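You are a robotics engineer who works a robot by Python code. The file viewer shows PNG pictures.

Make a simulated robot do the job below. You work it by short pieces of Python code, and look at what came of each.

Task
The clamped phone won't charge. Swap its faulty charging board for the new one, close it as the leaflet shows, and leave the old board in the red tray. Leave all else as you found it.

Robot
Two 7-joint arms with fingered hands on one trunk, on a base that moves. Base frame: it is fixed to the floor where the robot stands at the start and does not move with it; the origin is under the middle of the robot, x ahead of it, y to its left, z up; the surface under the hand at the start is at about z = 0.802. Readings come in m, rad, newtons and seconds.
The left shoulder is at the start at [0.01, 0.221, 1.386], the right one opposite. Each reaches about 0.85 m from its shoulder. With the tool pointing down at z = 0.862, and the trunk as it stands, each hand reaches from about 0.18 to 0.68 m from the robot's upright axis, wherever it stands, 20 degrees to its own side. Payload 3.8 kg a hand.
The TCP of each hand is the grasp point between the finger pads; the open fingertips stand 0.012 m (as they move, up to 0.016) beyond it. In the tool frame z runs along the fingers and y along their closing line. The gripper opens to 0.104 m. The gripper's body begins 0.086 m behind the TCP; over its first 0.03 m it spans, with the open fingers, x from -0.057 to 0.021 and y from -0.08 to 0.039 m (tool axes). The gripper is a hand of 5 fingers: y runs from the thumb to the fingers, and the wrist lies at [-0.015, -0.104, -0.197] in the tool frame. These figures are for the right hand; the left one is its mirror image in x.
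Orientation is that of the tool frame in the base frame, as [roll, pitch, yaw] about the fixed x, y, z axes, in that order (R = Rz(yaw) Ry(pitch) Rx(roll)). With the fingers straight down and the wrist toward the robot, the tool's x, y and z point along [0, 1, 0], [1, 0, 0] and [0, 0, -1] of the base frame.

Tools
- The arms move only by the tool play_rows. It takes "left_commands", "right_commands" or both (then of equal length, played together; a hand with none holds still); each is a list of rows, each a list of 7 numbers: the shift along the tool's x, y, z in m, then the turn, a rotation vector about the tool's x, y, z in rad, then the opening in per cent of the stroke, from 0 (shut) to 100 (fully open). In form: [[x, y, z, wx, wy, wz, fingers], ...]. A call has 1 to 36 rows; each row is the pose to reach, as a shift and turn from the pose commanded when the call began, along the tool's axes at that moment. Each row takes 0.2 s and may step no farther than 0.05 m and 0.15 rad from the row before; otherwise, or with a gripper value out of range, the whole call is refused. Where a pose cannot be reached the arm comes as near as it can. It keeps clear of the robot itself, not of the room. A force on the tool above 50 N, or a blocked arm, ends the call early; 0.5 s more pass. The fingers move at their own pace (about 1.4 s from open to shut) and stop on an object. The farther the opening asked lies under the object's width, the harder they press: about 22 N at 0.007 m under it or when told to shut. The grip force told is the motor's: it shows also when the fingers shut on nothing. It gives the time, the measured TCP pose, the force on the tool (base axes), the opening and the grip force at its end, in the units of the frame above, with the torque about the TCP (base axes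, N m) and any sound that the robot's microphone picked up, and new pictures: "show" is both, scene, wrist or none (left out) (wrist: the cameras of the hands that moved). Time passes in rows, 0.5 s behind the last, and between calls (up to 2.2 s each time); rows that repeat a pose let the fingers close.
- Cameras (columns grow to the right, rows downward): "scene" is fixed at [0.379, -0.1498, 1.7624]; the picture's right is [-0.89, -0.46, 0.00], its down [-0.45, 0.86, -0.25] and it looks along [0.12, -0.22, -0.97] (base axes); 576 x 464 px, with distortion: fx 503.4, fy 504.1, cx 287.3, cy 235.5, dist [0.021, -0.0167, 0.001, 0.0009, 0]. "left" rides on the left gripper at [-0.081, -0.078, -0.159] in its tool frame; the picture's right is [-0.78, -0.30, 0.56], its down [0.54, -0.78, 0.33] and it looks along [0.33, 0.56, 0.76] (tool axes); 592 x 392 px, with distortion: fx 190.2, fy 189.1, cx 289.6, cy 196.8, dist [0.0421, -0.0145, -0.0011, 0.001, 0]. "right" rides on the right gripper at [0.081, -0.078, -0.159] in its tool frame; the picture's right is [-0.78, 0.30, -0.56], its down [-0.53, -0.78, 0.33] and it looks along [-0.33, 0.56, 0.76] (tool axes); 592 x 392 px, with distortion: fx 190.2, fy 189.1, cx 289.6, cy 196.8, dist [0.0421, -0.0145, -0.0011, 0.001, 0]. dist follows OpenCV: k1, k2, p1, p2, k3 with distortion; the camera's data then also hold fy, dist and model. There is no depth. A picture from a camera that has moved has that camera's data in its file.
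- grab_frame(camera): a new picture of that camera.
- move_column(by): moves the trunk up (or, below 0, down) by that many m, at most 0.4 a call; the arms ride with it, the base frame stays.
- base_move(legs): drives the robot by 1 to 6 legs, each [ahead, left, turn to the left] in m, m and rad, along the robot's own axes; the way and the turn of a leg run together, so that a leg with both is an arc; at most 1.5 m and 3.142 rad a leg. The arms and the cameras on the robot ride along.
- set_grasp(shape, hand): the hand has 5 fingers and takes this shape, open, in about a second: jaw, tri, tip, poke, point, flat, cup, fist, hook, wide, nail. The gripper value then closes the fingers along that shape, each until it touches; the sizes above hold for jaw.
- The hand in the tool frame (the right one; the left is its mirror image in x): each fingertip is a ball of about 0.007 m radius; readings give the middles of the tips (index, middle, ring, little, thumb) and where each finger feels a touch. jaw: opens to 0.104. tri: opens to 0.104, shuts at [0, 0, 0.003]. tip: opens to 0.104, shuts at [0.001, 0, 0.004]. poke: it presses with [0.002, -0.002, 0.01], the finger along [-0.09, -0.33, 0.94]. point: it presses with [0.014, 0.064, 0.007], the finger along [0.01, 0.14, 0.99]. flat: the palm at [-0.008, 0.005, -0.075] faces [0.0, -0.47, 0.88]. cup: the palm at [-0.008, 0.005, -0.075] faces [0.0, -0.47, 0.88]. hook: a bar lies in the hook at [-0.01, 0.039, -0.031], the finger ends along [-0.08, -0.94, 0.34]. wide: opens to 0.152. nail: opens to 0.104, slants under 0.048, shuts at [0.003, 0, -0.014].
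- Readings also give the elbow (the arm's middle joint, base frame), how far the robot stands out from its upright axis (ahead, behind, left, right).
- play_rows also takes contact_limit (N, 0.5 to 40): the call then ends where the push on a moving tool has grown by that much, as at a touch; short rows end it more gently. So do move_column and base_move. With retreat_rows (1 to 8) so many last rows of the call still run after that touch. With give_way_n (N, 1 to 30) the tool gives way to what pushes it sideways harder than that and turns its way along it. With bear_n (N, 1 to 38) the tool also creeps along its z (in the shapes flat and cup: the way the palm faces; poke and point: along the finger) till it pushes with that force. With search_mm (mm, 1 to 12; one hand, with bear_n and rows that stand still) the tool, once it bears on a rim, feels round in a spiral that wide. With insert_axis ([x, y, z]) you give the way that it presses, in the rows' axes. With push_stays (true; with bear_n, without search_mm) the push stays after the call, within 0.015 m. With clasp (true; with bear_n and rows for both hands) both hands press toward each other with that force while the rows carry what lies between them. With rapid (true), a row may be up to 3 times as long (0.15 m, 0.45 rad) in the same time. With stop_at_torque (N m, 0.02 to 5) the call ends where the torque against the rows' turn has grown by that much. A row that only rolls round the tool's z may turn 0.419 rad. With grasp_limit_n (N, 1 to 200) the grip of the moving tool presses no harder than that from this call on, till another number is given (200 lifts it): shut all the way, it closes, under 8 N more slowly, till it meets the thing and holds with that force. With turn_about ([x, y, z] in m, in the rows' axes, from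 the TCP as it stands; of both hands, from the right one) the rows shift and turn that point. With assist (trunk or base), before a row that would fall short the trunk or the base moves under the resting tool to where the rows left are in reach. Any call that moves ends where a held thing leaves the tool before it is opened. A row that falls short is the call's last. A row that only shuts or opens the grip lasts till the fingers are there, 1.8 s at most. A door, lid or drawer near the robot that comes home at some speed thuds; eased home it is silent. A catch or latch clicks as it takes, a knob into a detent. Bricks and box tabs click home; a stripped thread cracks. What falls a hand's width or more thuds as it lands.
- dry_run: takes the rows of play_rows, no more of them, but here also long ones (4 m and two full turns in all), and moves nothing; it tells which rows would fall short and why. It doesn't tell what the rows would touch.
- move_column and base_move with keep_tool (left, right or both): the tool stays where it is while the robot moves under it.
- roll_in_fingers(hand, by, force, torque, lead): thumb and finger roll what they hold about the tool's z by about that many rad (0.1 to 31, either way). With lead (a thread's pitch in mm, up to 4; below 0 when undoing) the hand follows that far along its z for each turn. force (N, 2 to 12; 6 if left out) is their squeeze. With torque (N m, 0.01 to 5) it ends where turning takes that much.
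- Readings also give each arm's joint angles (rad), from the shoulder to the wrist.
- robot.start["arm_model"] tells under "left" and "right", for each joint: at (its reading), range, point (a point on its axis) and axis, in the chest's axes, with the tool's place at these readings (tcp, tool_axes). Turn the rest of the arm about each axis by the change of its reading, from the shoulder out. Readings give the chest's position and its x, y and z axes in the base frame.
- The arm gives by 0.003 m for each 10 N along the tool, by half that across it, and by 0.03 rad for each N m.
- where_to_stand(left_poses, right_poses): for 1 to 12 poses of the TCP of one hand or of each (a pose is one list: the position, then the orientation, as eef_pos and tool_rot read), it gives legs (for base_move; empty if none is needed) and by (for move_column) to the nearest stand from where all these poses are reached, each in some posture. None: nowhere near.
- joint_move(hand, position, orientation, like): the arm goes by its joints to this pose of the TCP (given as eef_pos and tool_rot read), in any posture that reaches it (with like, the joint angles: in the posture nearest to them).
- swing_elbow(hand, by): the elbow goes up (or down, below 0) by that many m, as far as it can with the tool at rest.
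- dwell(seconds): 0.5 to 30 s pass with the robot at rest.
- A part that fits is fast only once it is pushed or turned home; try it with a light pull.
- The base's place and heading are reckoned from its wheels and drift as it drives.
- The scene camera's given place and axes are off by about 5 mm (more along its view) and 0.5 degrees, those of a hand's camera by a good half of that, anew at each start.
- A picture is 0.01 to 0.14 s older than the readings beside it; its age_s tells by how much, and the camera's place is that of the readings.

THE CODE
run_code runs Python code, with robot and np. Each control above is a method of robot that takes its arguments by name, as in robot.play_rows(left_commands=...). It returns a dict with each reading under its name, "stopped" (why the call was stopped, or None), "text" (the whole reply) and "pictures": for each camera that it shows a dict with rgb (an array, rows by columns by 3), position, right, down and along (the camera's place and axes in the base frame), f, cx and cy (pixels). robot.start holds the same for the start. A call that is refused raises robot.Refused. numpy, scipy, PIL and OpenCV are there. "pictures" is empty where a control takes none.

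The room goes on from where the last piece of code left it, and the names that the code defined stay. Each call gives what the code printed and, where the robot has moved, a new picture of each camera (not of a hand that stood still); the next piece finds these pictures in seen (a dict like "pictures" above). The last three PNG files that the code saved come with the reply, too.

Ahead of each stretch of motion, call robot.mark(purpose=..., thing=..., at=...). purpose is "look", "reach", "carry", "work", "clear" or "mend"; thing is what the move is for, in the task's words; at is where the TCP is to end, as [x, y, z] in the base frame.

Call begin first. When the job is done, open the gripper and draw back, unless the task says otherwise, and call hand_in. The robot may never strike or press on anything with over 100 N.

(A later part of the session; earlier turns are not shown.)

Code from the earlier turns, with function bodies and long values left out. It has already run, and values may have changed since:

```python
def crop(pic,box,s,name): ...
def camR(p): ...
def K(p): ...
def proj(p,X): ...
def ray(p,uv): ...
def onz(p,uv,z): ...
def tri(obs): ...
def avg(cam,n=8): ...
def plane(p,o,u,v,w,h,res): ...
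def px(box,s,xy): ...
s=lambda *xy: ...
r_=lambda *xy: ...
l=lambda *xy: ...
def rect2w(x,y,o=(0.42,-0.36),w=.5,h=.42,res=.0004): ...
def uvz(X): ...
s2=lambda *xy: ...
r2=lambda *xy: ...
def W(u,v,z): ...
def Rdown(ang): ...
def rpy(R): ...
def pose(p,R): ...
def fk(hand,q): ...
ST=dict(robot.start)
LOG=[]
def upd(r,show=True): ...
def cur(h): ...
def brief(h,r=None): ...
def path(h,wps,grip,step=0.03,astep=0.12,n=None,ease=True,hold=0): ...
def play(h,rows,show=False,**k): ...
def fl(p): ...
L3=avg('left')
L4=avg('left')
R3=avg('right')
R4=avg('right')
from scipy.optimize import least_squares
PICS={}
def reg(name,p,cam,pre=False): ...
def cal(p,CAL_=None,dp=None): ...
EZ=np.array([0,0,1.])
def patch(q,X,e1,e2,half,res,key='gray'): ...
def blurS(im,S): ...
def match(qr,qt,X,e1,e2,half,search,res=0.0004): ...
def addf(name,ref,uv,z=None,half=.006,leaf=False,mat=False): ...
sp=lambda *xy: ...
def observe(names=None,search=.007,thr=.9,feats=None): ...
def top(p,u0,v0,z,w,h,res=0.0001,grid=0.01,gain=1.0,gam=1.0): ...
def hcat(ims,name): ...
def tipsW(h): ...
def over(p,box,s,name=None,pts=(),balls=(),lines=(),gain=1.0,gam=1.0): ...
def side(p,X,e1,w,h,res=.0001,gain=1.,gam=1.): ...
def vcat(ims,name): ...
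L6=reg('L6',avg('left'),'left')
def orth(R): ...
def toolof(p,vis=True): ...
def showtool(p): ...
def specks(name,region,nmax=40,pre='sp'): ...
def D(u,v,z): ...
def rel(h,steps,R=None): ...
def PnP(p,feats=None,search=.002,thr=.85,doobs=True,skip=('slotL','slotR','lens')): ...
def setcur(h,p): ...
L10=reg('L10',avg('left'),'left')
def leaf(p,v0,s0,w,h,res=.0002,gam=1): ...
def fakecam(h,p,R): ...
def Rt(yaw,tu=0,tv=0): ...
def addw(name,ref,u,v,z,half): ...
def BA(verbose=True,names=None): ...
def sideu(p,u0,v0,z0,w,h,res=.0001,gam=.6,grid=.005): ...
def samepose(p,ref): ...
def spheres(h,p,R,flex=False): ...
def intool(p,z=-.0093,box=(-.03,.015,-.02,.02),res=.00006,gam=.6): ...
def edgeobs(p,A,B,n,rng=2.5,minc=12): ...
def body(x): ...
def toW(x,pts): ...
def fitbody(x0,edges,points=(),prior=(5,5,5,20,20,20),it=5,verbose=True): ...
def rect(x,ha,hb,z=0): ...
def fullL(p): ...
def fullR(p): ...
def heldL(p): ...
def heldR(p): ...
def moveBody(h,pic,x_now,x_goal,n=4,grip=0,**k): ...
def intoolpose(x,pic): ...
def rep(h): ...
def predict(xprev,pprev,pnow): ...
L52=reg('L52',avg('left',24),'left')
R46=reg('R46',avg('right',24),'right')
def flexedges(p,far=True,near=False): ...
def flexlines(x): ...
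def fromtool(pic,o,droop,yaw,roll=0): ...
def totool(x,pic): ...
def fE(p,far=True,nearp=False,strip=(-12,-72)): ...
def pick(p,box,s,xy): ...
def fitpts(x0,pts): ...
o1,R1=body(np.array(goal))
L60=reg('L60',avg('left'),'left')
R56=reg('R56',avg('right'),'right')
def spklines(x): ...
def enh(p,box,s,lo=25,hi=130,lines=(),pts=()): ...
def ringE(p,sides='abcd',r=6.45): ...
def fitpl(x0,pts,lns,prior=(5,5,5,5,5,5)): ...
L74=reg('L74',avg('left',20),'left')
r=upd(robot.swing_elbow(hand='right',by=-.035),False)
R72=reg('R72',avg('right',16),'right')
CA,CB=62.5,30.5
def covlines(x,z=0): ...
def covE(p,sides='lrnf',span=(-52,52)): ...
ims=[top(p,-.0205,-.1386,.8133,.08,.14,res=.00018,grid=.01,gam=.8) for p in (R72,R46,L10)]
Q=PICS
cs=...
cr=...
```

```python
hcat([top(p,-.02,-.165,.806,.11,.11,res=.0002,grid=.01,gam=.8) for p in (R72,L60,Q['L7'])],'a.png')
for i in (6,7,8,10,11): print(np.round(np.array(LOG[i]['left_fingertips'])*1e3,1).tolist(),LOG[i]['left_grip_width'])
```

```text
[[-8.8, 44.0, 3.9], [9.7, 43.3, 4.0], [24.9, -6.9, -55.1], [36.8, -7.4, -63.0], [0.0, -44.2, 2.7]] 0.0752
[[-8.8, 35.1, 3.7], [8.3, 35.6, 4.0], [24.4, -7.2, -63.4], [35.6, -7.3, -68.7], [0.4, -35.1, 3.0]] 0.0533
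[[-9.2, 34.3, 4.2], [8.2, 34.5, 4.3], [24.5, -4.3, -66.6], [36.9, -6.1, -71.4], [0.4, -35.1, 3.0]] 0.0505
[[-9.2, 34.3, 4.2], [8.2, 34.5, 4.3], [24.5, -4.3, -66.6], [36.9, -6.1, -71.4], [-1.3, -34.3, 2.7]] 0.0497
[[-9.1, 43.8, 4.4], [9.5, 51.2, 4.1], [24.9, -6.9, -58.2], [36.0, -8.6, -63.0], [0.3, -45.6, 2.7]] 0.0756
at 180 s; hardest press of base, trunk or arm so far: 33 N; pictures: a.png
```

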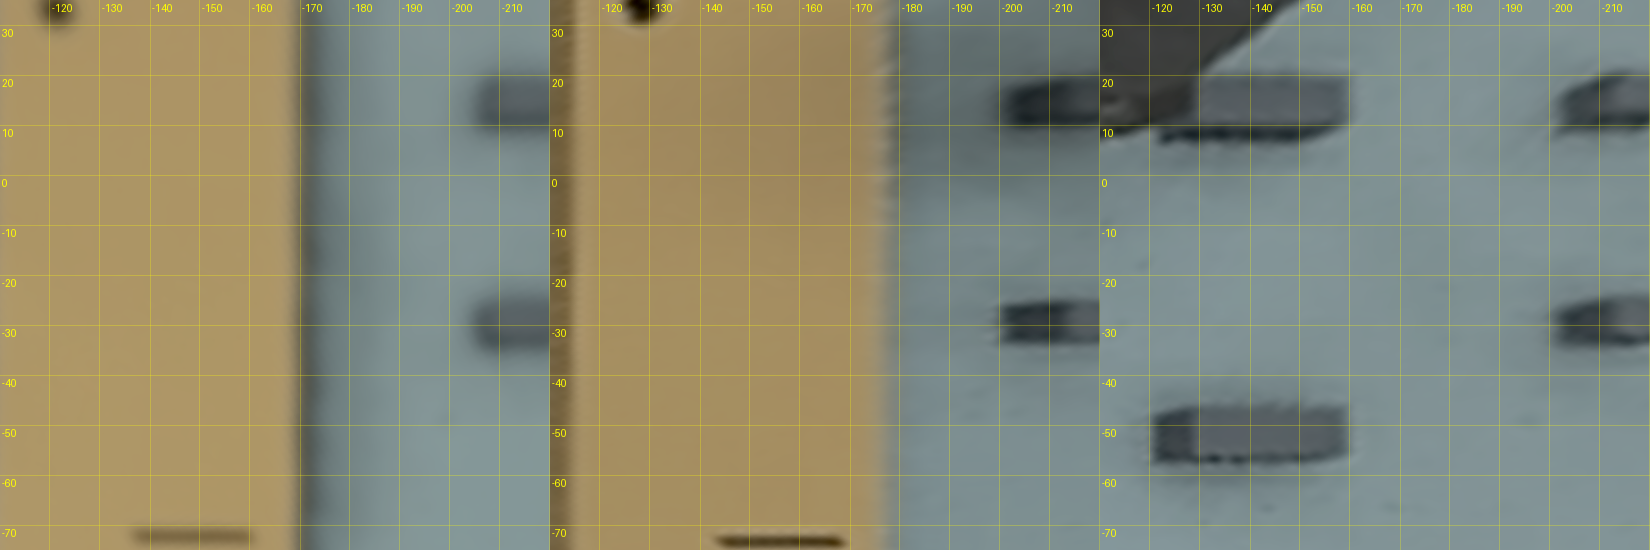

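```python
setcur('left',L74)
Rc=Rt(-90.2,0,-1.3); gp=W(-.0205,-.1383,.8138)
robot.mark(purpose='reach',thing='back cover',at=fl(gp))
r=upd(robot.set_grasp(shape='tri',hand='left'),False); brief('left'); setcur('left',L74)
rows=path('left',[(W(.015,.02,.874),Rt(-90.4,0,-2.5)),(W(-.015,-.105,.866),Rc),(W(-.0205,-.137,.845),Rc),(gp+EZ*.015,Rc)],(100,68,0,.6),step=.028)
print(len(rows)); r=play('left',rows,grasp_limit_n=200); rep('left')
L75=reg('L75',avg('left',12),'left'); PnP(L75,search=.003)
R73=reg('R73',avg('right',12),'right'); PnP(R73,search=.003)
hcat([over(L75,(200,130,420,330),4,lines=covlines(cr),gam=.8),over(R73,(130,130,330,330),4,lines=covlines(cr),gam=.8)],'a.png')
```

```text
left uvz [0.041  0.1162 0.8682] yaw -90.61 z-axis(u,v) -0.0007 -0.0655 F [0.0, 0.1, 1.6] w 0.0949 gf 0.2 elbow [-0.1382  0.4982  1.0659] stop None
13
left uvz [-0.0199 -0.1389  0.8277] yaw -90.26 z-axis(u,v) 0.0009 -0.0226 F [-0.5, -0.2, -0.6] w 0.0729 gf 0.1 elbow [-0.0913  0.2885  1.0362] stop None
 tips [[-7.6, 42.2, 4.0], [0.0, -44.2, 2.7]] touch [] gf 0.1 mean F None []
L75 7 feats, med px 0.13 [-0.56  0.62  0.59 -0.28 -0.24 -0.95]
L75 raw [ -19.8721 -139.3201  827.4885] yaw -90.19 z(u,v) 0.0004 -0.0244
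L75 vis [ -20.6578 -139.0822  828.1216] yaw -90.24 z(u,v) 0.0007 -0.0246
R73 39 feats, med px 0.07 [-0.39 -0.82  1.14  0.56 -1.28  1.01]
R73 raw [ -24.7649 -185.2118  986.7426] yaw -0.06 z(u,v) 0.0077 0.0058
R73 vis [ -24.5693 -185.8768  987.8757] yaw 0.00 z(u,v) 0.0087 0.0069
at 185 s; hardest press of base, trunk or arm so far: 33 N; pictures: scene, left, a.png
```

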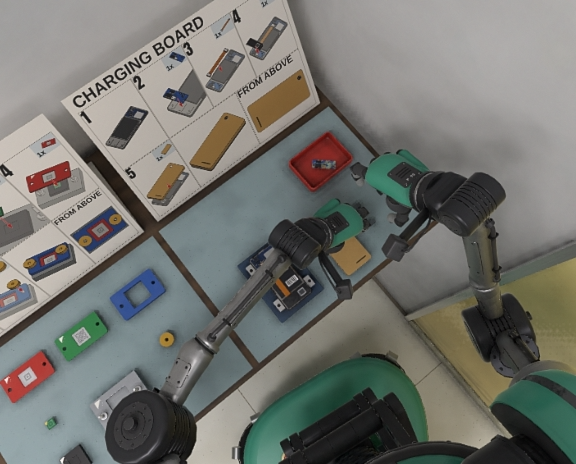

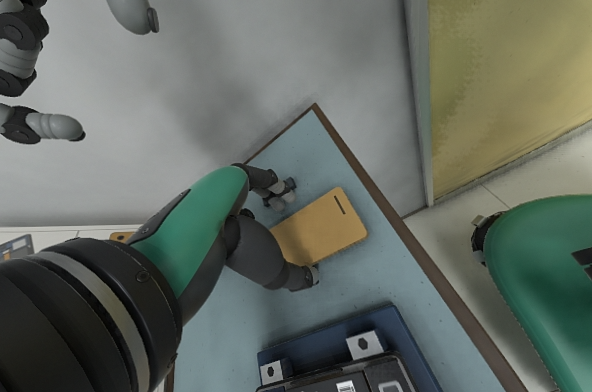

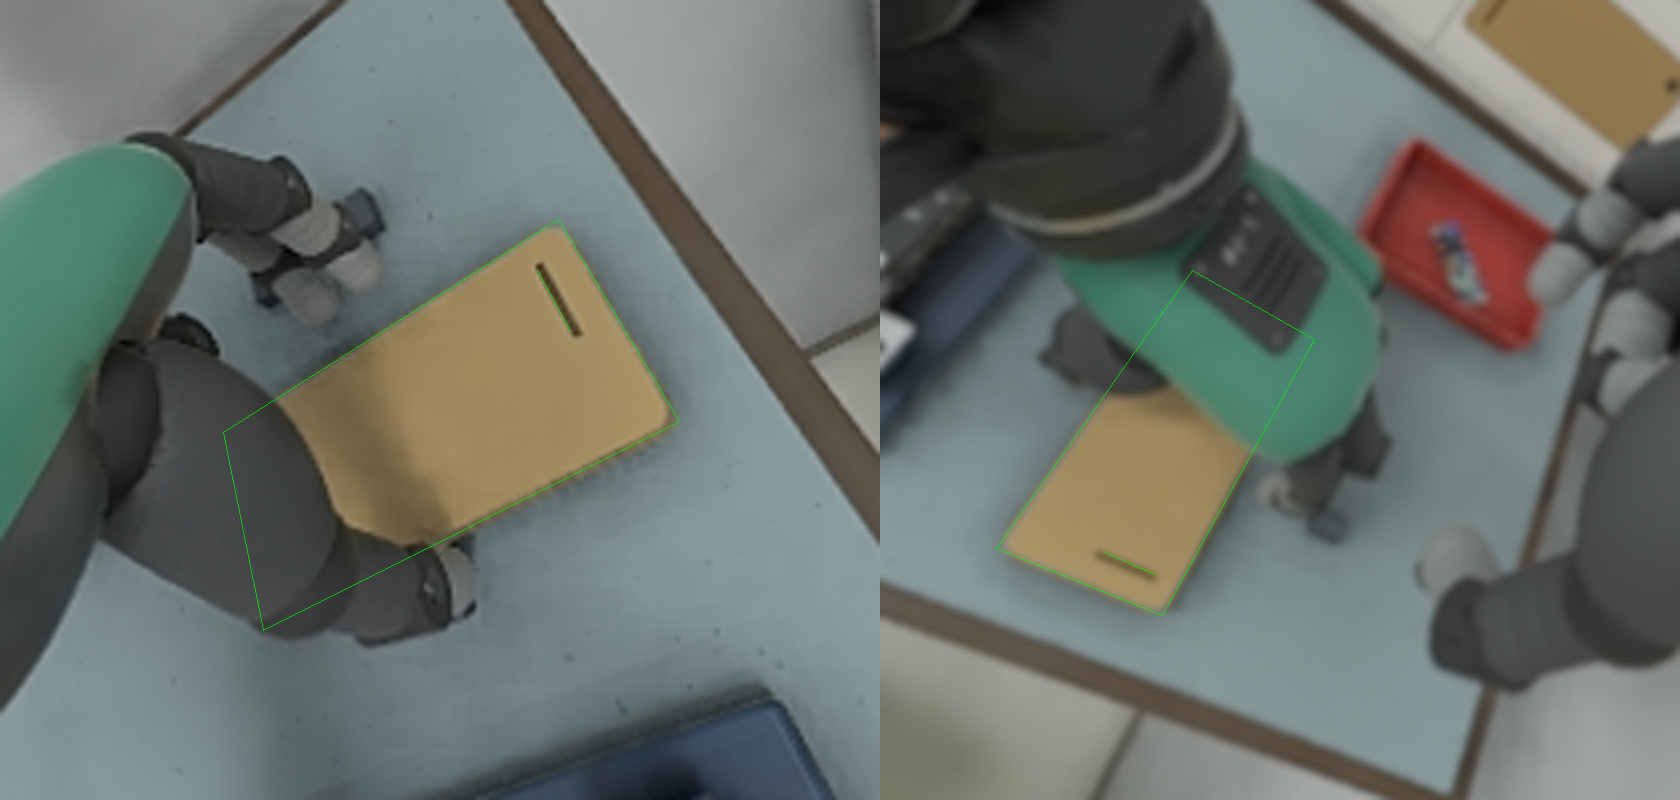

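```python
setcur('left',L75)
st=[(.1,.5,-4,68),(.15,.8,-8.5,68),(.15,.8,-11.5,68),(.15,.8,-13,68),(.15,.8,-13.8,68),(.15,.8,-14.5,68)]
r=play('left',rel('left',st),contact_limit=2); rep('left')
r=play('left',rel('left',[(0,0,0,25)]),grasp_limit_n=14); rep('left')
print(LOG[-1].get('left_touch'), np.round(np.array(ST['left_fingertips'])*1e3,1).tolist())
L76=reg('L76',avg('left',12),'left'); PnP(L76,search=.003)
R74=reg('R74',avg('right',12),'right'); PnP(R74,search=.003)
hcat([over(L76,(240,150,390,290),6,lines=covlines(cr),gam=.8),over(Q['L7'],(240,150,390,290),6,lines=covlines(cs),gam=.8)],'a.png')
```

```text
left uvz [-0.0213 -0.139   0.8132] yaw -90.21 z-axis(u,v) 0.0009 -0.0206 F [0.7, 0.5, -0.1] w 0.0683 gf 0.1 elbow [-0.0917  0.2881  1.0277] stop stopped in row 6 (left hand): the force on the tool changed by as much as was asked; the commanded pose now lies on the row's line, as far along as the tool got
 tips [[-7.6, 42.2, 4.0], [0.1, -43.3, 2.3]] touch [] gf 0.1 mean F None []
left uvz [-0.0202 -0.1386  0.8143] yaw -90.21 z-axis(u,v) 0.0009 -0.0246 F [-0.1, 0.2, 1.6] w 0.0537 gf 13.7 elbow [-0.0947  0.2898  1.0289] stop None
 tips [[-8.7, 34.0, 4.3], [0.1, -34.5, 2.7]] touch [[-0.0086, 0.0302, 0.0057], [0.0088, 0.0294, 0.0054], [0.0, -0.0298, 0.0028]] gf 13.7 mean F [0.02, 0.01, 0.88] []
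[[-0.0086, 0.0302, 0.0057], [0.0088, 0.0294, 0.0054], None, None, [0.0, -0.0298, 0.0028]] [[-8.7, 34.0, 4.3], [8.3, 34.7, 4.9], [24.2, -8.2, -60.9], [36.0, -8.1, -66.5], [0.1, -34.5, 2.7]]
L76 8 feats, med px 0.22 [-1.53  0.13 -0.47  0.84  0.72  0.55]
L76 raw [ -19.1801 -138.2064  816.1927] yaw -90.32 z(u,v) 0.0025 -0.0260
L76 vis [ -20.7446 -138.5748  815.5993] yaw -90.29 z(u,v) 0.0015 -0.0255
R74 39 feats, med px 0.07 [-0.3  -0.95  1.08  0.59 -1.21  1.07]
R74 raw [ -24.8447 -184.9574  986.8723] yaw -0.05 z(u,v) 0.0079 0.0057
R74 vis [ -24.5173 -185.698   987.9409] yaw 0.01 z(u,v) 0.0088 0.0067
at 188 s; hardest press of base, trunk or arm so far: 33 N; pictures: scene, left, a.png
```

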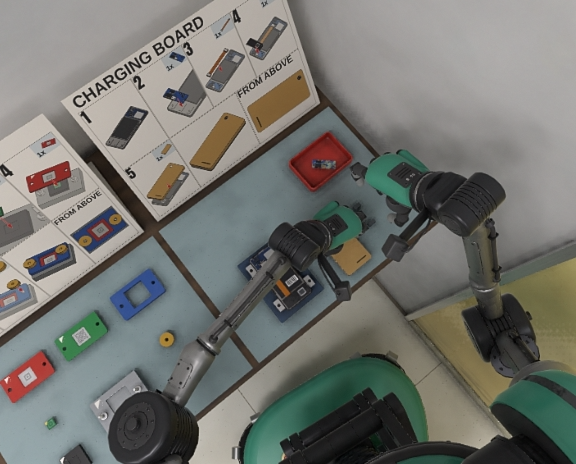

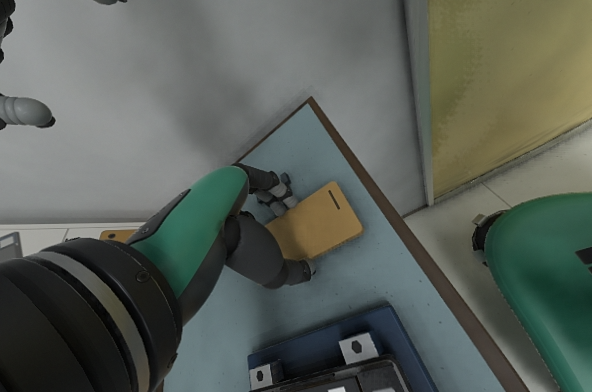

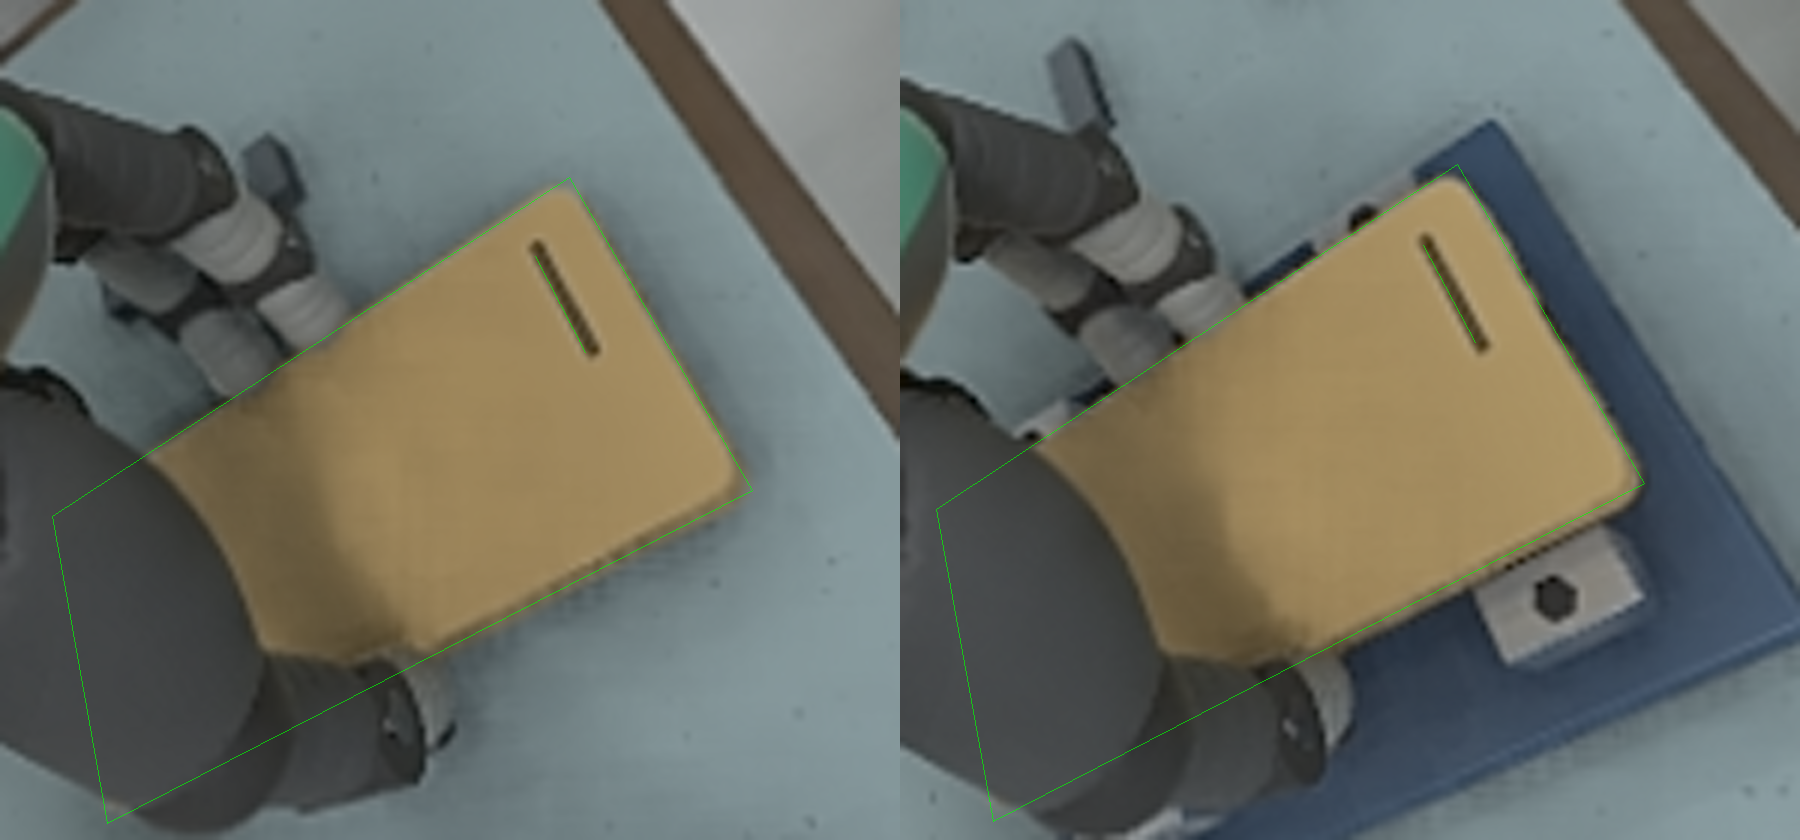

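```python
setcur('left',L76); p0,R0=cur('left')
Rc=Rt(-90.5,0,-1.3); tg=W(-.0018,-.0044,.853)
robot.mark(purpose='carry',thing='back cover',at=fl(W(-.0018,-.0044,.840)))
rows=path('left',[(p0+EZ*.018,R0),(W(-.019,-.128,.856),Rc),(W(-.01,-.07,.868),Rc),(W(-.003,-.013,.864),Rc),(tg,Rc)],25,step=.019)
print(len(rows)); r=play('left',rows); rep('left')
L77=reg('L77',avg('left',16),'left'); PnP(L77,search=.003)
R75=reg('R75',avg('right',16),'right'); PnP(R75,search=.003)
cp=predict(cr,L76,L77); print(np.round(cp,2))
hcat([over(L77,(230,150,400,310),5.5,lines=covlines(cp),gam=.8),over(R75,(20,110,200,260),5,lines=covlines(cp),gam=.8)],'a.png')
```

```text
12
left uvz [-0.0008 -0.0044  0.8522] yaw -90.71 z-axis(u,v) -0.0063 -0.0215 F [0.4, -0.4, -0.4] w 0.0478 gf 14.3 elbow [-0.1029  0.4127  1.0435] stop None
 tips [[-8.9, 29.9, 4.1], [0.5, -33.1, 2.7]] touch [[-0.0121, 0.0305, 0.0106], [0.0048, 0.0319, 0.0112], [0.0004, -0.0283, 0.0028]] gf 14.3 mean F None []
L77 64 feats, med px 0.13 [ 0.25  0.52 -0.19 -1.12 -1.49  1.19]
L77 raw [ -1.9909  -5.6975 852.3582] yaw -90.75 z(u,v) -0.0066 -0.0209
L77 vis [ -1.5786  -5.1011 852.3485] yaw -90.68 z(u,v) -0.0048 -0.0213
R75 62 feats, med px 0.25 [-0.22 -0.85  1.26  0.65 -0.92  0.98]
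R75 raw [ -24.7227 -185.0753  986.7353] yaw -0.05 z(u,v) 0.0077 0.0058
R75 vis [ -24.4217 -185.7135  987.9644] yaw 0.00 z(u,v) 0.0082 0.0068
[ -1.3   -4.77 847.42  -0.43   0.38  -0.62]
at 191 s; hardest press of base, trunk or arm so far: 33 N; pictures: scene, left, a.png
```

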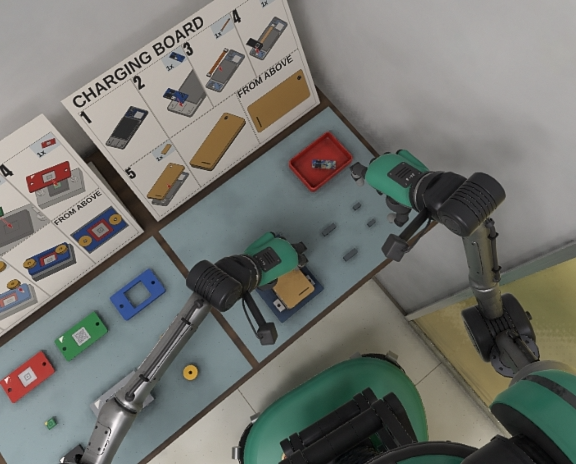

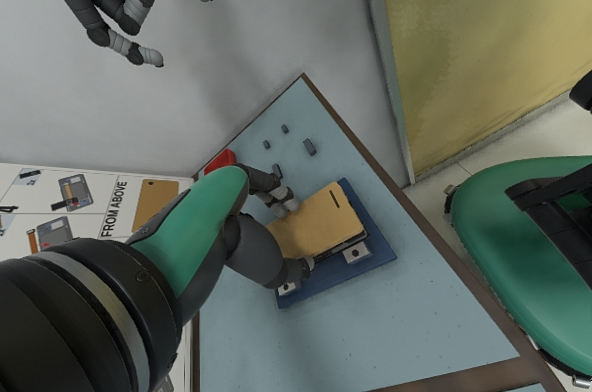

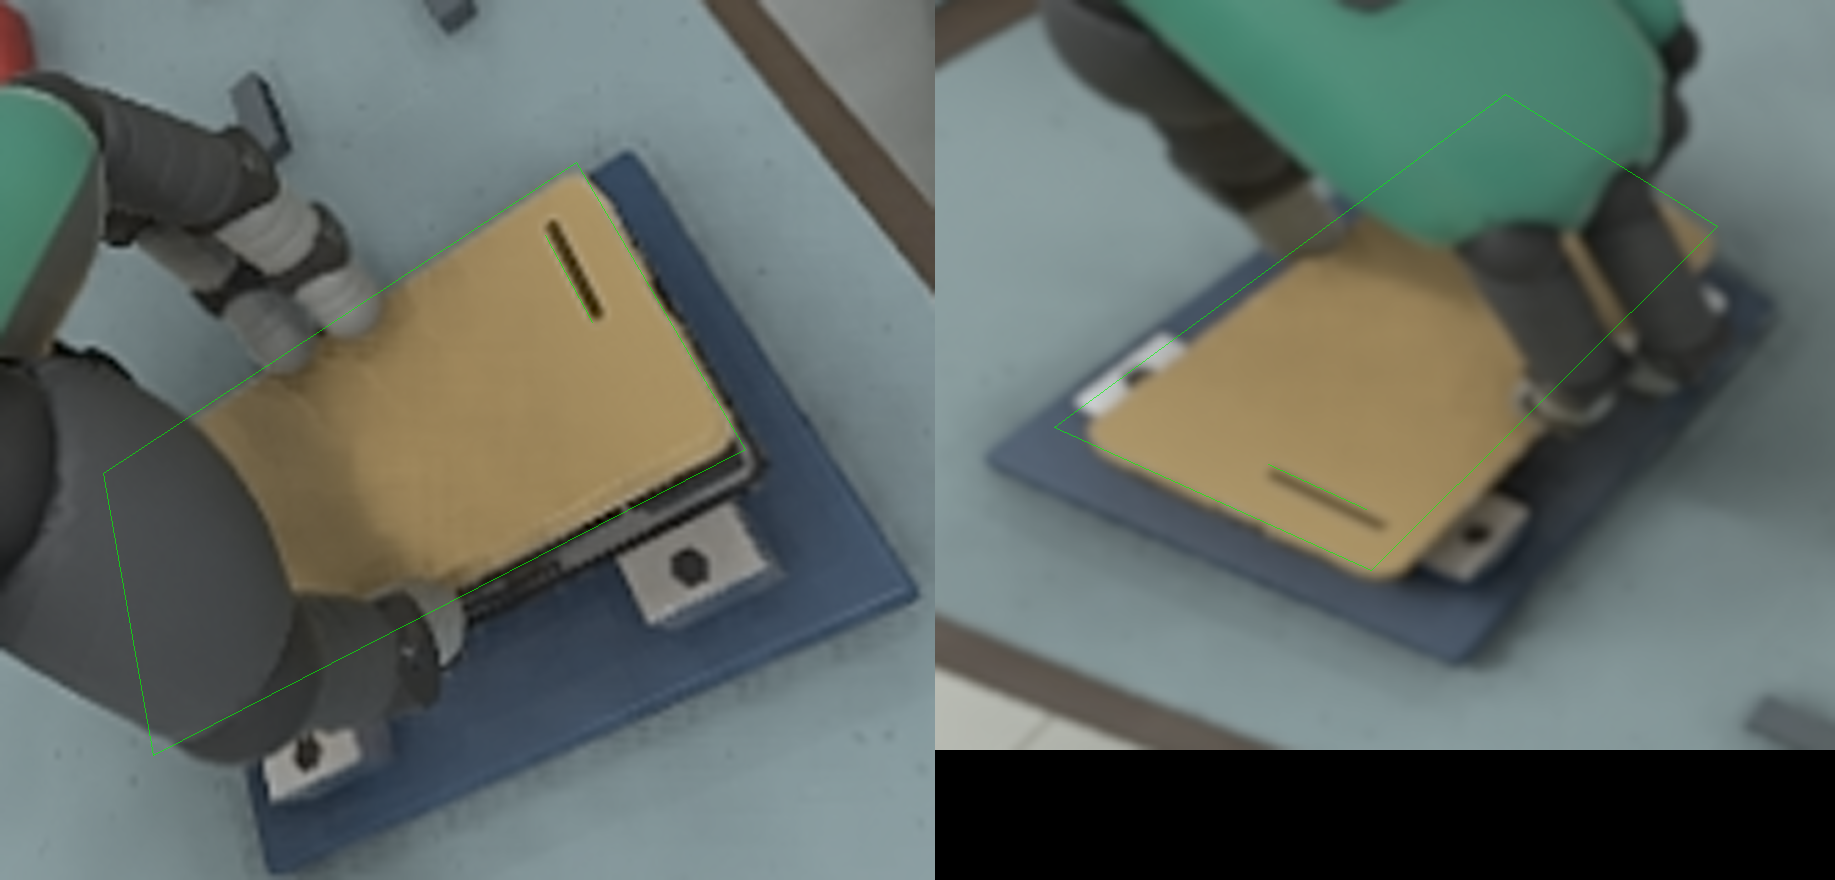

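```python
def fitcov(x0,pl,pr,it=7):
    SL=(-51.85,-.2,0); SR=(-51.85,-21,0)
    E=covE(pl,'rn',(-54,-22))+covE(pl,'l',(-54,-14))
    if pr is not None: E+=covE(pr,'ln',(-54,-12))
    return fitbody(x0,E,prior=(5,5,5,10,5,5),it=it)
x0=cp+np.array([0,-2.5,-2,8,0,0])
ca=fitcov(x0,L77,R75); print(np.round(ca-cs,2))
hcat([over(L77,(270,165,385,280),8,lines=covlines(ca)+[rect(ca,CA,CB,-7)],gam=.8),over(R75,(35,140,190,240),6,lines=covlines(ca)+[rect(ca,CA,CB,-7)],gam=.8)],'a.png')
hcat([over(L77,(310,165,385,275),10,gam=.7),over(Q['L8'],(310,165,385,275),10,gam=.7)],'b.png')
```

```text
pose [ -1.82  -6.53 844.25   1.72   0.71  -0.65] +- [0.08 0.1  0.28 0.16 0.46 0.17]
  res [-0.01, -0.03, 0.01, 0.07, 0.03]
[-0.27 -2.45  8.74  2.04  0.51 -0.21]
at 191 s; hardest press of base, trunk or arm so far: 33 N; pictures: a.png, b.png
```

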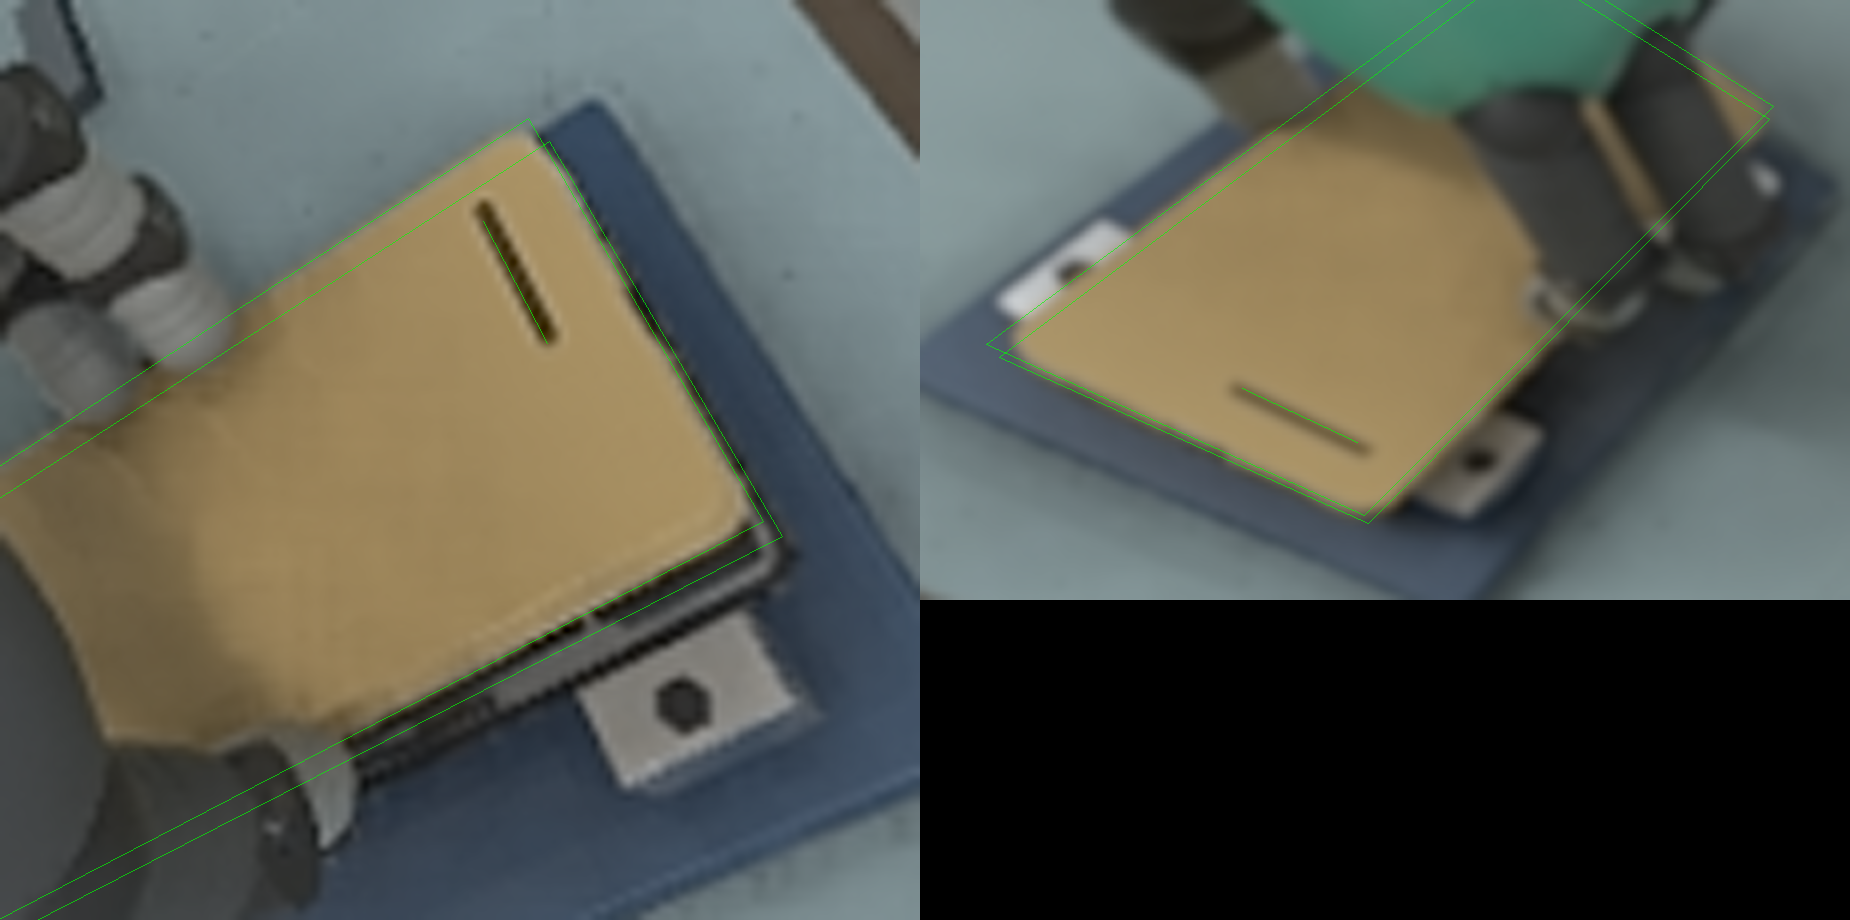

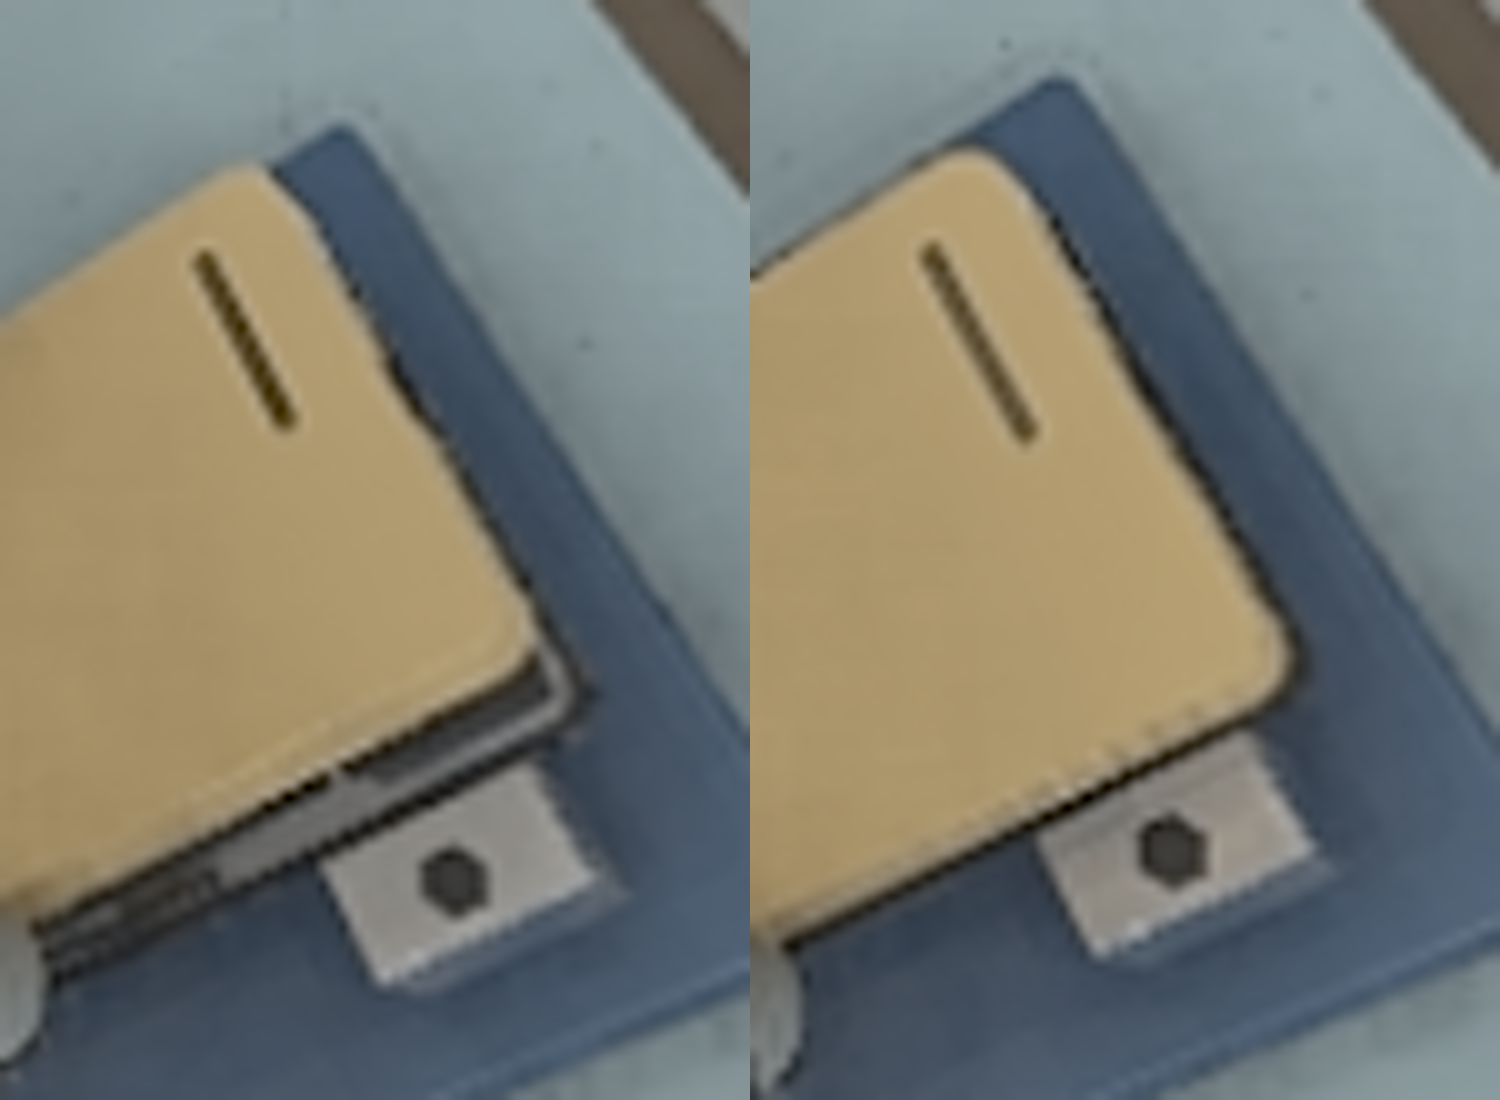

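```python
def edgeoff(p,x,a,b,n=15):
    A,B=toW(x,[a,b]); o=edgeobs(p,A,B,n,rng=2.5); a=np.array(a,float); b=np.array(b,float)
    return np.round(np.mean([((proj(cal(p),toW(x,[a+(b-a)*t]))[0]-e)*m).sum() for t,e,m in o]),2),len(o)
for zz in (-5,-6,-7,-8):
    print(zz,[edgeoff(p,x,(-54,CB,zz),(-22,CB,zz)) for p,x in ((Q['L7'],cs),(Q['L6'],cs),(Q['L4'],cs),(L60,cr),(L74,cr),(L52,cr))])
def slotpts(p,x):
    """ends and middle of the dark slot, from its moments"""
    c=proj(cal(p),toW(x,[[-51.8,-10.5,0]]))[0]; g=np.asarray(p['rgb'],float)[...,0]
    A,B=proj(cal(p),toW(x,[[-51.8,2,0],[-51.8,-23,0]])); d=(B-A)/np.linalg.norm(B-A); nrm=np.array([-d[1],d[0]]); Lh=np.linalg.norm(B-A)/2+2.5
    yy,xx=np.mgrid[:g.shape[0],:g.shape[1]]
    for k in range(3):
        s=(xx-c[0])*d[0]+(yy-c[1])*d[1]; t=(xx-c[0])*nrm[0]+(yy-c[1])*nrm[1]; m=(abs(s)<Lh)&(abs(t)<3.5)
        bg=np.percentile(g[m],75); w=np.clip((bg-g)/bg-.06,0,None)*m; c=np.array([(w*xx).sum(),(w*yy).sum()])/w.sum()
    return c
for nm,x in (('L7',cs),('L6',cs),('L4',cs),('R3',cs),('R4',cs),('R1',cs),('L75',cr),('R72',cr),('R46',cr)):
    p=Q[nm]; c=slotpts(p,x); s_=least_squares(lambda y:proj(cal(p),toW(x,[[y[0],y[1],.5]]))[0]-c,[-51.8,-10.5]); print(nm,np.round(s_.x,2))
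```

```text
-5 [(np.float64(-0.62), 15), (np.float64(-0.62), 15), (np.float64(-1.14), 15), (np.float64(0.89), 15), (np.float64(0.91), 15), (np.float64(0.58), 15)]
-6 [(np.float64(-0.78), 15), (np.float64(-0.75), 15), (np.float64(-1.28), 15), (np.float64(0.52), 15), (np.float64(0.68), 15), (np.float64(0.73), 15)]
-7 [(np.float64(-0.9), 15), (np.float64(-0.83), 15), (np.float64(-1.16), 15), (np.float64(0.12), 15), (np.float64(0.36), 15), (np.float64(0.49), 15)]
-8 [(np.float64(-1.06), 15), (np.float64(-0.94), 15), (np.float64(-1.21), 15), (np.float64(-0.28), 15), (np.float64(0.01), 15), (np.float64(0.02), 15)]
L7 [-51.9  -9.6]
L6 [-51.93  -9.8 ]
L4 [-52.11 -10.  ]
R3 [-52.   -10.07]
R4 [-52. -10.]
R1 [-52.03 -10.25]
L75 [-52.21  -9.92]
R72 [-52.35  -9.76]
R46 [-52.4   -9.66]
at 191 s; hardest press of base, trunk or arm so far: 33 N; pictures: none, as the robot has not moved
```

```python
SC=[[-52.0,-10.0,.5]]
def cE(pl,pr,skirt=True):
    E=[(pl,(-54,-CB,0),(-22,-CB,0),20)]
    if skirt: E+=[(pl,(-54,CB,-7.8),(-16,CB,-7.8),20)]
    E+=[(pl,(-CA,-22,-7.8),(-CA,-14,-7.8),4),(pl,(-CA,8,-7.8),(-CA,22,-7.8),6)]
    if pr is not None: E+=[(pr,(-54,CB,0),(-8,CB,0),20),(pr,(-54,-CB,-7.8),(-26,-CB,-7.8),12),(pr,(CA,-24,0),(CA,-14,0),4),(pr,(48,-CB,-7.8),(56,-CB,-7.8),4)]
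    return E
def fitcov(x0,pl,pr,it=6,skirt=True,prior=(5,5,5,10,5,5)):
    P=[(p,SC,slotpts(p,np.array(x0)),.08) for p in (pl,pr) if p is not None]
    return fitbody(x0,cE(pl,pr,skirt),points=P,prior=prior,it=it)
for a,b in (('L7','R6'),('L6','R5'),('L5','R4')):
    if b in Q: print(a,b,np.round(uvz(toolof(Q[b])[0])[0]*1e3)); c_=fitcov(cs,Q[a],Q[b],skirt=False,prior=(5,5,5,.1,.1,5))
x0=cp+np.array([0,-3,-2,8,0,0])
ca=fitcov(x0,L77,R75); ca=fitcov(ca,L77,R75); print(np.round(ca-cs,2))
hcat([over(L77,(270,165,385,280),8,lines=covlines(ca)[:1]+[rect(ca,CA,CB,-7.8)],gam=.8),over(R75,(35,140,190,240),6,lines=covlines(ca)[:1]+[rect(ca,CA,CB,-7.8)],gam=.8)],'a.png')
pt,Rv=toolof(L77); o,Rb=body(ca)
print('touch in cover frame',[np.round((pt+Rv@np.array(t)-o)@Rb*1e3,1).tolist() for t in LOG[-1]['left_touch'] if t])
print('tips in cover frame',np.round((pt+np.array(ST['left_fingertips'])[[0,1,4]]@Rv.T-o)@Rb*1e3,1).tolist())
```

```text
L7 R6 [ -16. -204.  998.]
pose [ -1.15  -4.49 836.03  -0.34   0.26  -1.54] +- [0.07 0.11 0.11 0.1  0.12 0.14]
  res [-0.04, -0.56, -0.12, -0.09, 1.06, 0.24, -0.11, -0.36, -0.62]
L6 R5 [ -16. -204.  998.]
pose [ -1.06  -4.62 835.53  -0.34   0.24  -1.34] +- [0.08 0.12 0.11 0.1  0.1  0.16]
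  res [-0.01, -0.5, -0.12, -0.11, 1.44, 0.17, -0.36, -0.04, -0.7]
L5 R4 [ -16. -204.  998.]
pose [ -1.    -3.71 835.42  -1.6    0.17  -0.47] +- [0.14 0.14 0.14 0.44 0.11 0.13]
  res [-0.04, -0.21, -0.26, -0.09, 1.75, 1.37, 0.34, 0.31, -0.92]
pose [ -1.44  -8.68 845.41   8.32   1.56  -1.61] +- [0.1  0.11 0.23 0.21 0.37 0.18]
  res [-0.02, -0.09, -0.73, -0.02, -0.15, 0.35, 0.12, -1.04, -1.22, -0.05]
pose [ -1.44  -8.68 845.41   8.32   1.56  -1.61] +- [0.1  0.11 0.23 0.21 0.37 0.18]
  res [-0.02, -0.09, -0.73, -0.02, -0.15, 0.35, 0.12, -1.04, -1.23, -0.05]
[ 0.1  -4.59  9.9   8.64  1.35 -1.18]
touch in cover frame [[-11.8, -27.5, 0.7], [5.1, -28.7, 0.7], [-0.4, 32.0, -1.1]]
tips in cover frame [[-8.8, -25.8, 7.1], [8.4, -29.0, 8.0], [-0.4, 36.7, -1.8]]
at 191 s; hardest press of base, trunk or arm so far: 33 N; pictures: a.png
```

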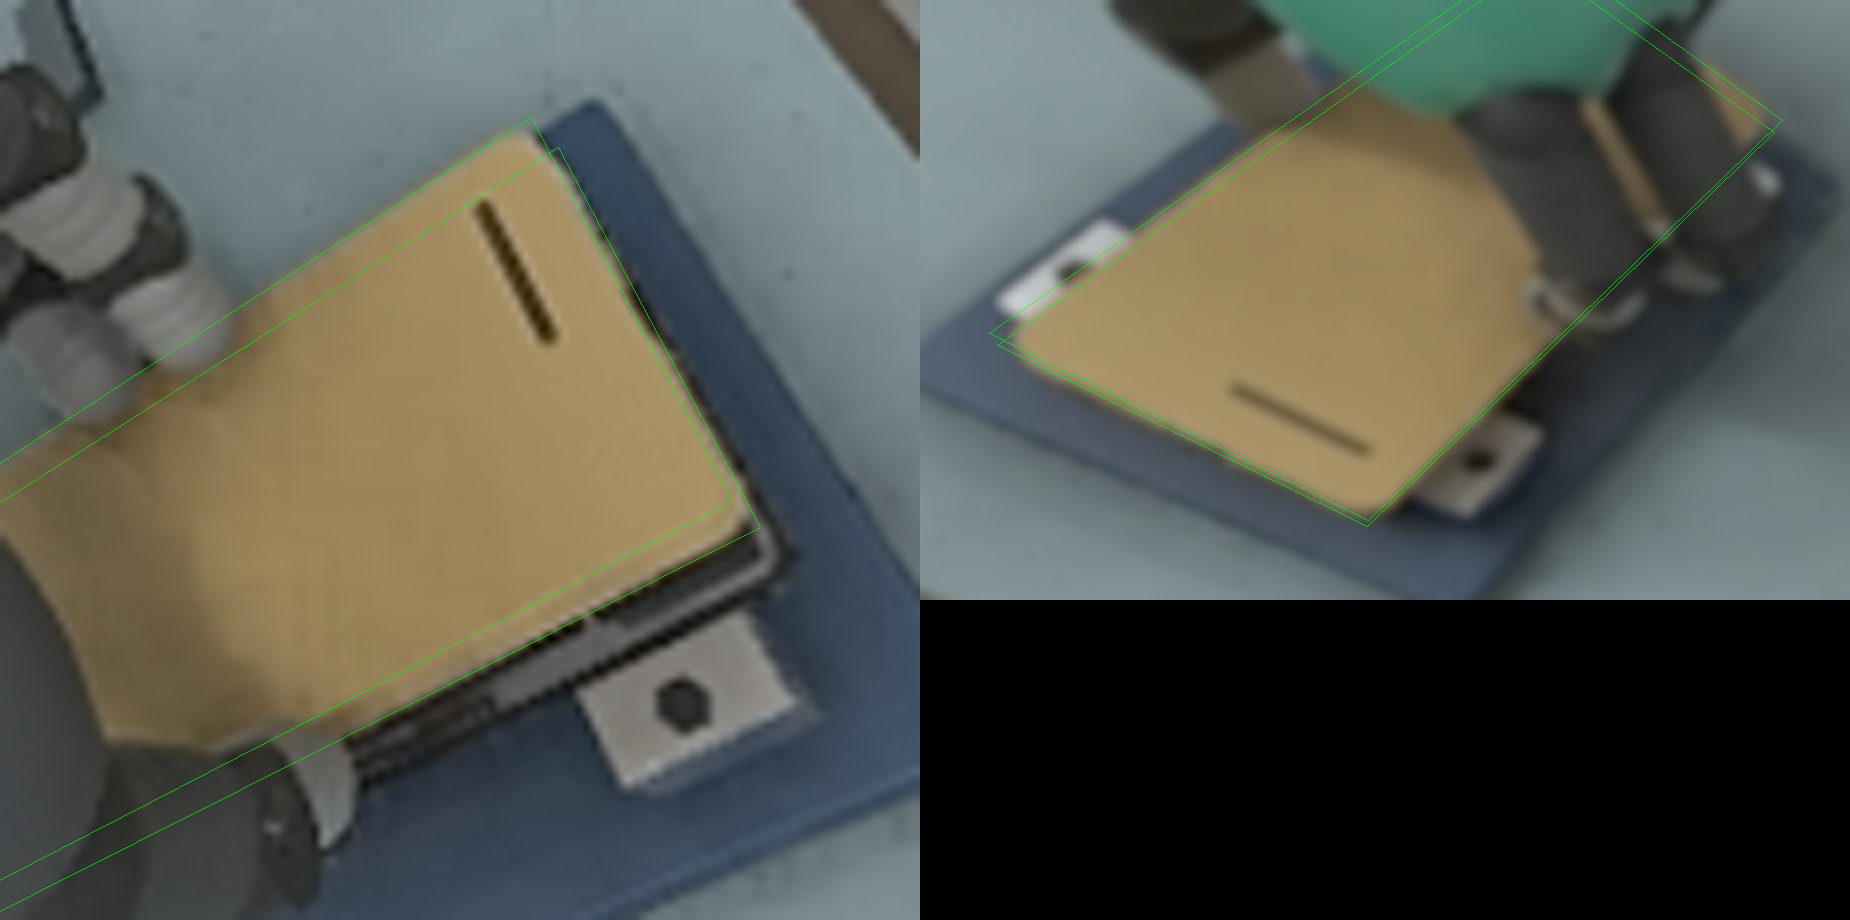

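```python
def cE(pl,pr,skirt=True):
    E=[(pl,(-54,-CB,0),(-22,-CB,0),20)]
    if skirt: E+=[(pl,(-54,CB,-7.8),(-16,CB,-7.8),20)]
    E+=[(pl,(-CA,-22,-3),(-CA,-14,-3),4),(pl,(-CA,8,-3),(-CA,22,-3),6)]
    if pr is not None: E+=[(pr,(-54,CB,0),(-8,CB,0),20),(pr,(-54,-CB,0),(-26,-CB,0),12),(pr,(CA,-24,0),(CA,-14,0),4),(pr,(48,-CB,0),(56,-CB,0),4),(pr,(-CA,-22,-3),(-CA,22,-3),14)]
    return E
for a,b in (('L7','R6'),('L6','R5')):
    c_=fitcov(cs,Q[a],Q[b],skirt=False,prior=(5,5,5,.1,.1,5))
c8=fitcov(predict(cs,Q['L7'],Q['L8']),Q['L8'],Q['R7'] if 'R7' in Q else None); print('pred',np.round(predict(cs,Q['L7'],Q['L8']),2))
ca=fitcov(ca,L77,R75); print(np.round(ca-cs,2))
hcat([over(L77,(270,165,385,280),8,lines=covlines(ca)[:1]+[rect(ca,CA,CB,-7.8)],gam=.8),over(R75,(35,140,190,240),6,lines=covlines(ca)[:1],gam=.8)],'a.png')
```

```text
pose [ -1.42  -4.   835.85  -0.66   0.23  -0.82] +- [0.05 0.1  0.11 0.25 0.1  0.1 ]
  res [-0.08, -0.03, -0.04, 0.01, 0.1, 0.18, 0.28, -0.11, -0.38, -0.19]
pose [ -1.36  -4.26 835.36  -0.45   0.2   -0.71] +- [0.05 0.09 0.1  0.17 0.09 0.11]
  res [-0.04, -0.01, -0.0, -0.01, 0.14, 0.06, 0.18, -0.12, -0.12, -0.13]
pose [ -1.04  -4.01 843.51   3.26   0.7   -1.18] +- [0.07 0.09 0.24 0.34 0.28 0.13]
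  res [0.05, -0.18, -0.22, 0.24, 0.24, 0.08, -0.25, 0.18, -0.05, -1.45, 0.73]
pred [ -1.07  -3.7  843.    -0.31   0.19  -0.46]
pose [ -1.72  -8.28 845.58   8.13   0.76  -0.73] +- [0.06 0.07 0.18 0.18 0.28 0.12]
  res [-0.0, -0.08, 0.03, 0.06, 0.1, 0.04, 0.33, -0.47, -0.07, -1.29, 1.17]
[-0.18 -4.19 10.07  8.44  0.55 -0.29]
at 191 s; hardest press of base, trunk or arm so far: 33 N; pictures: a.png
```

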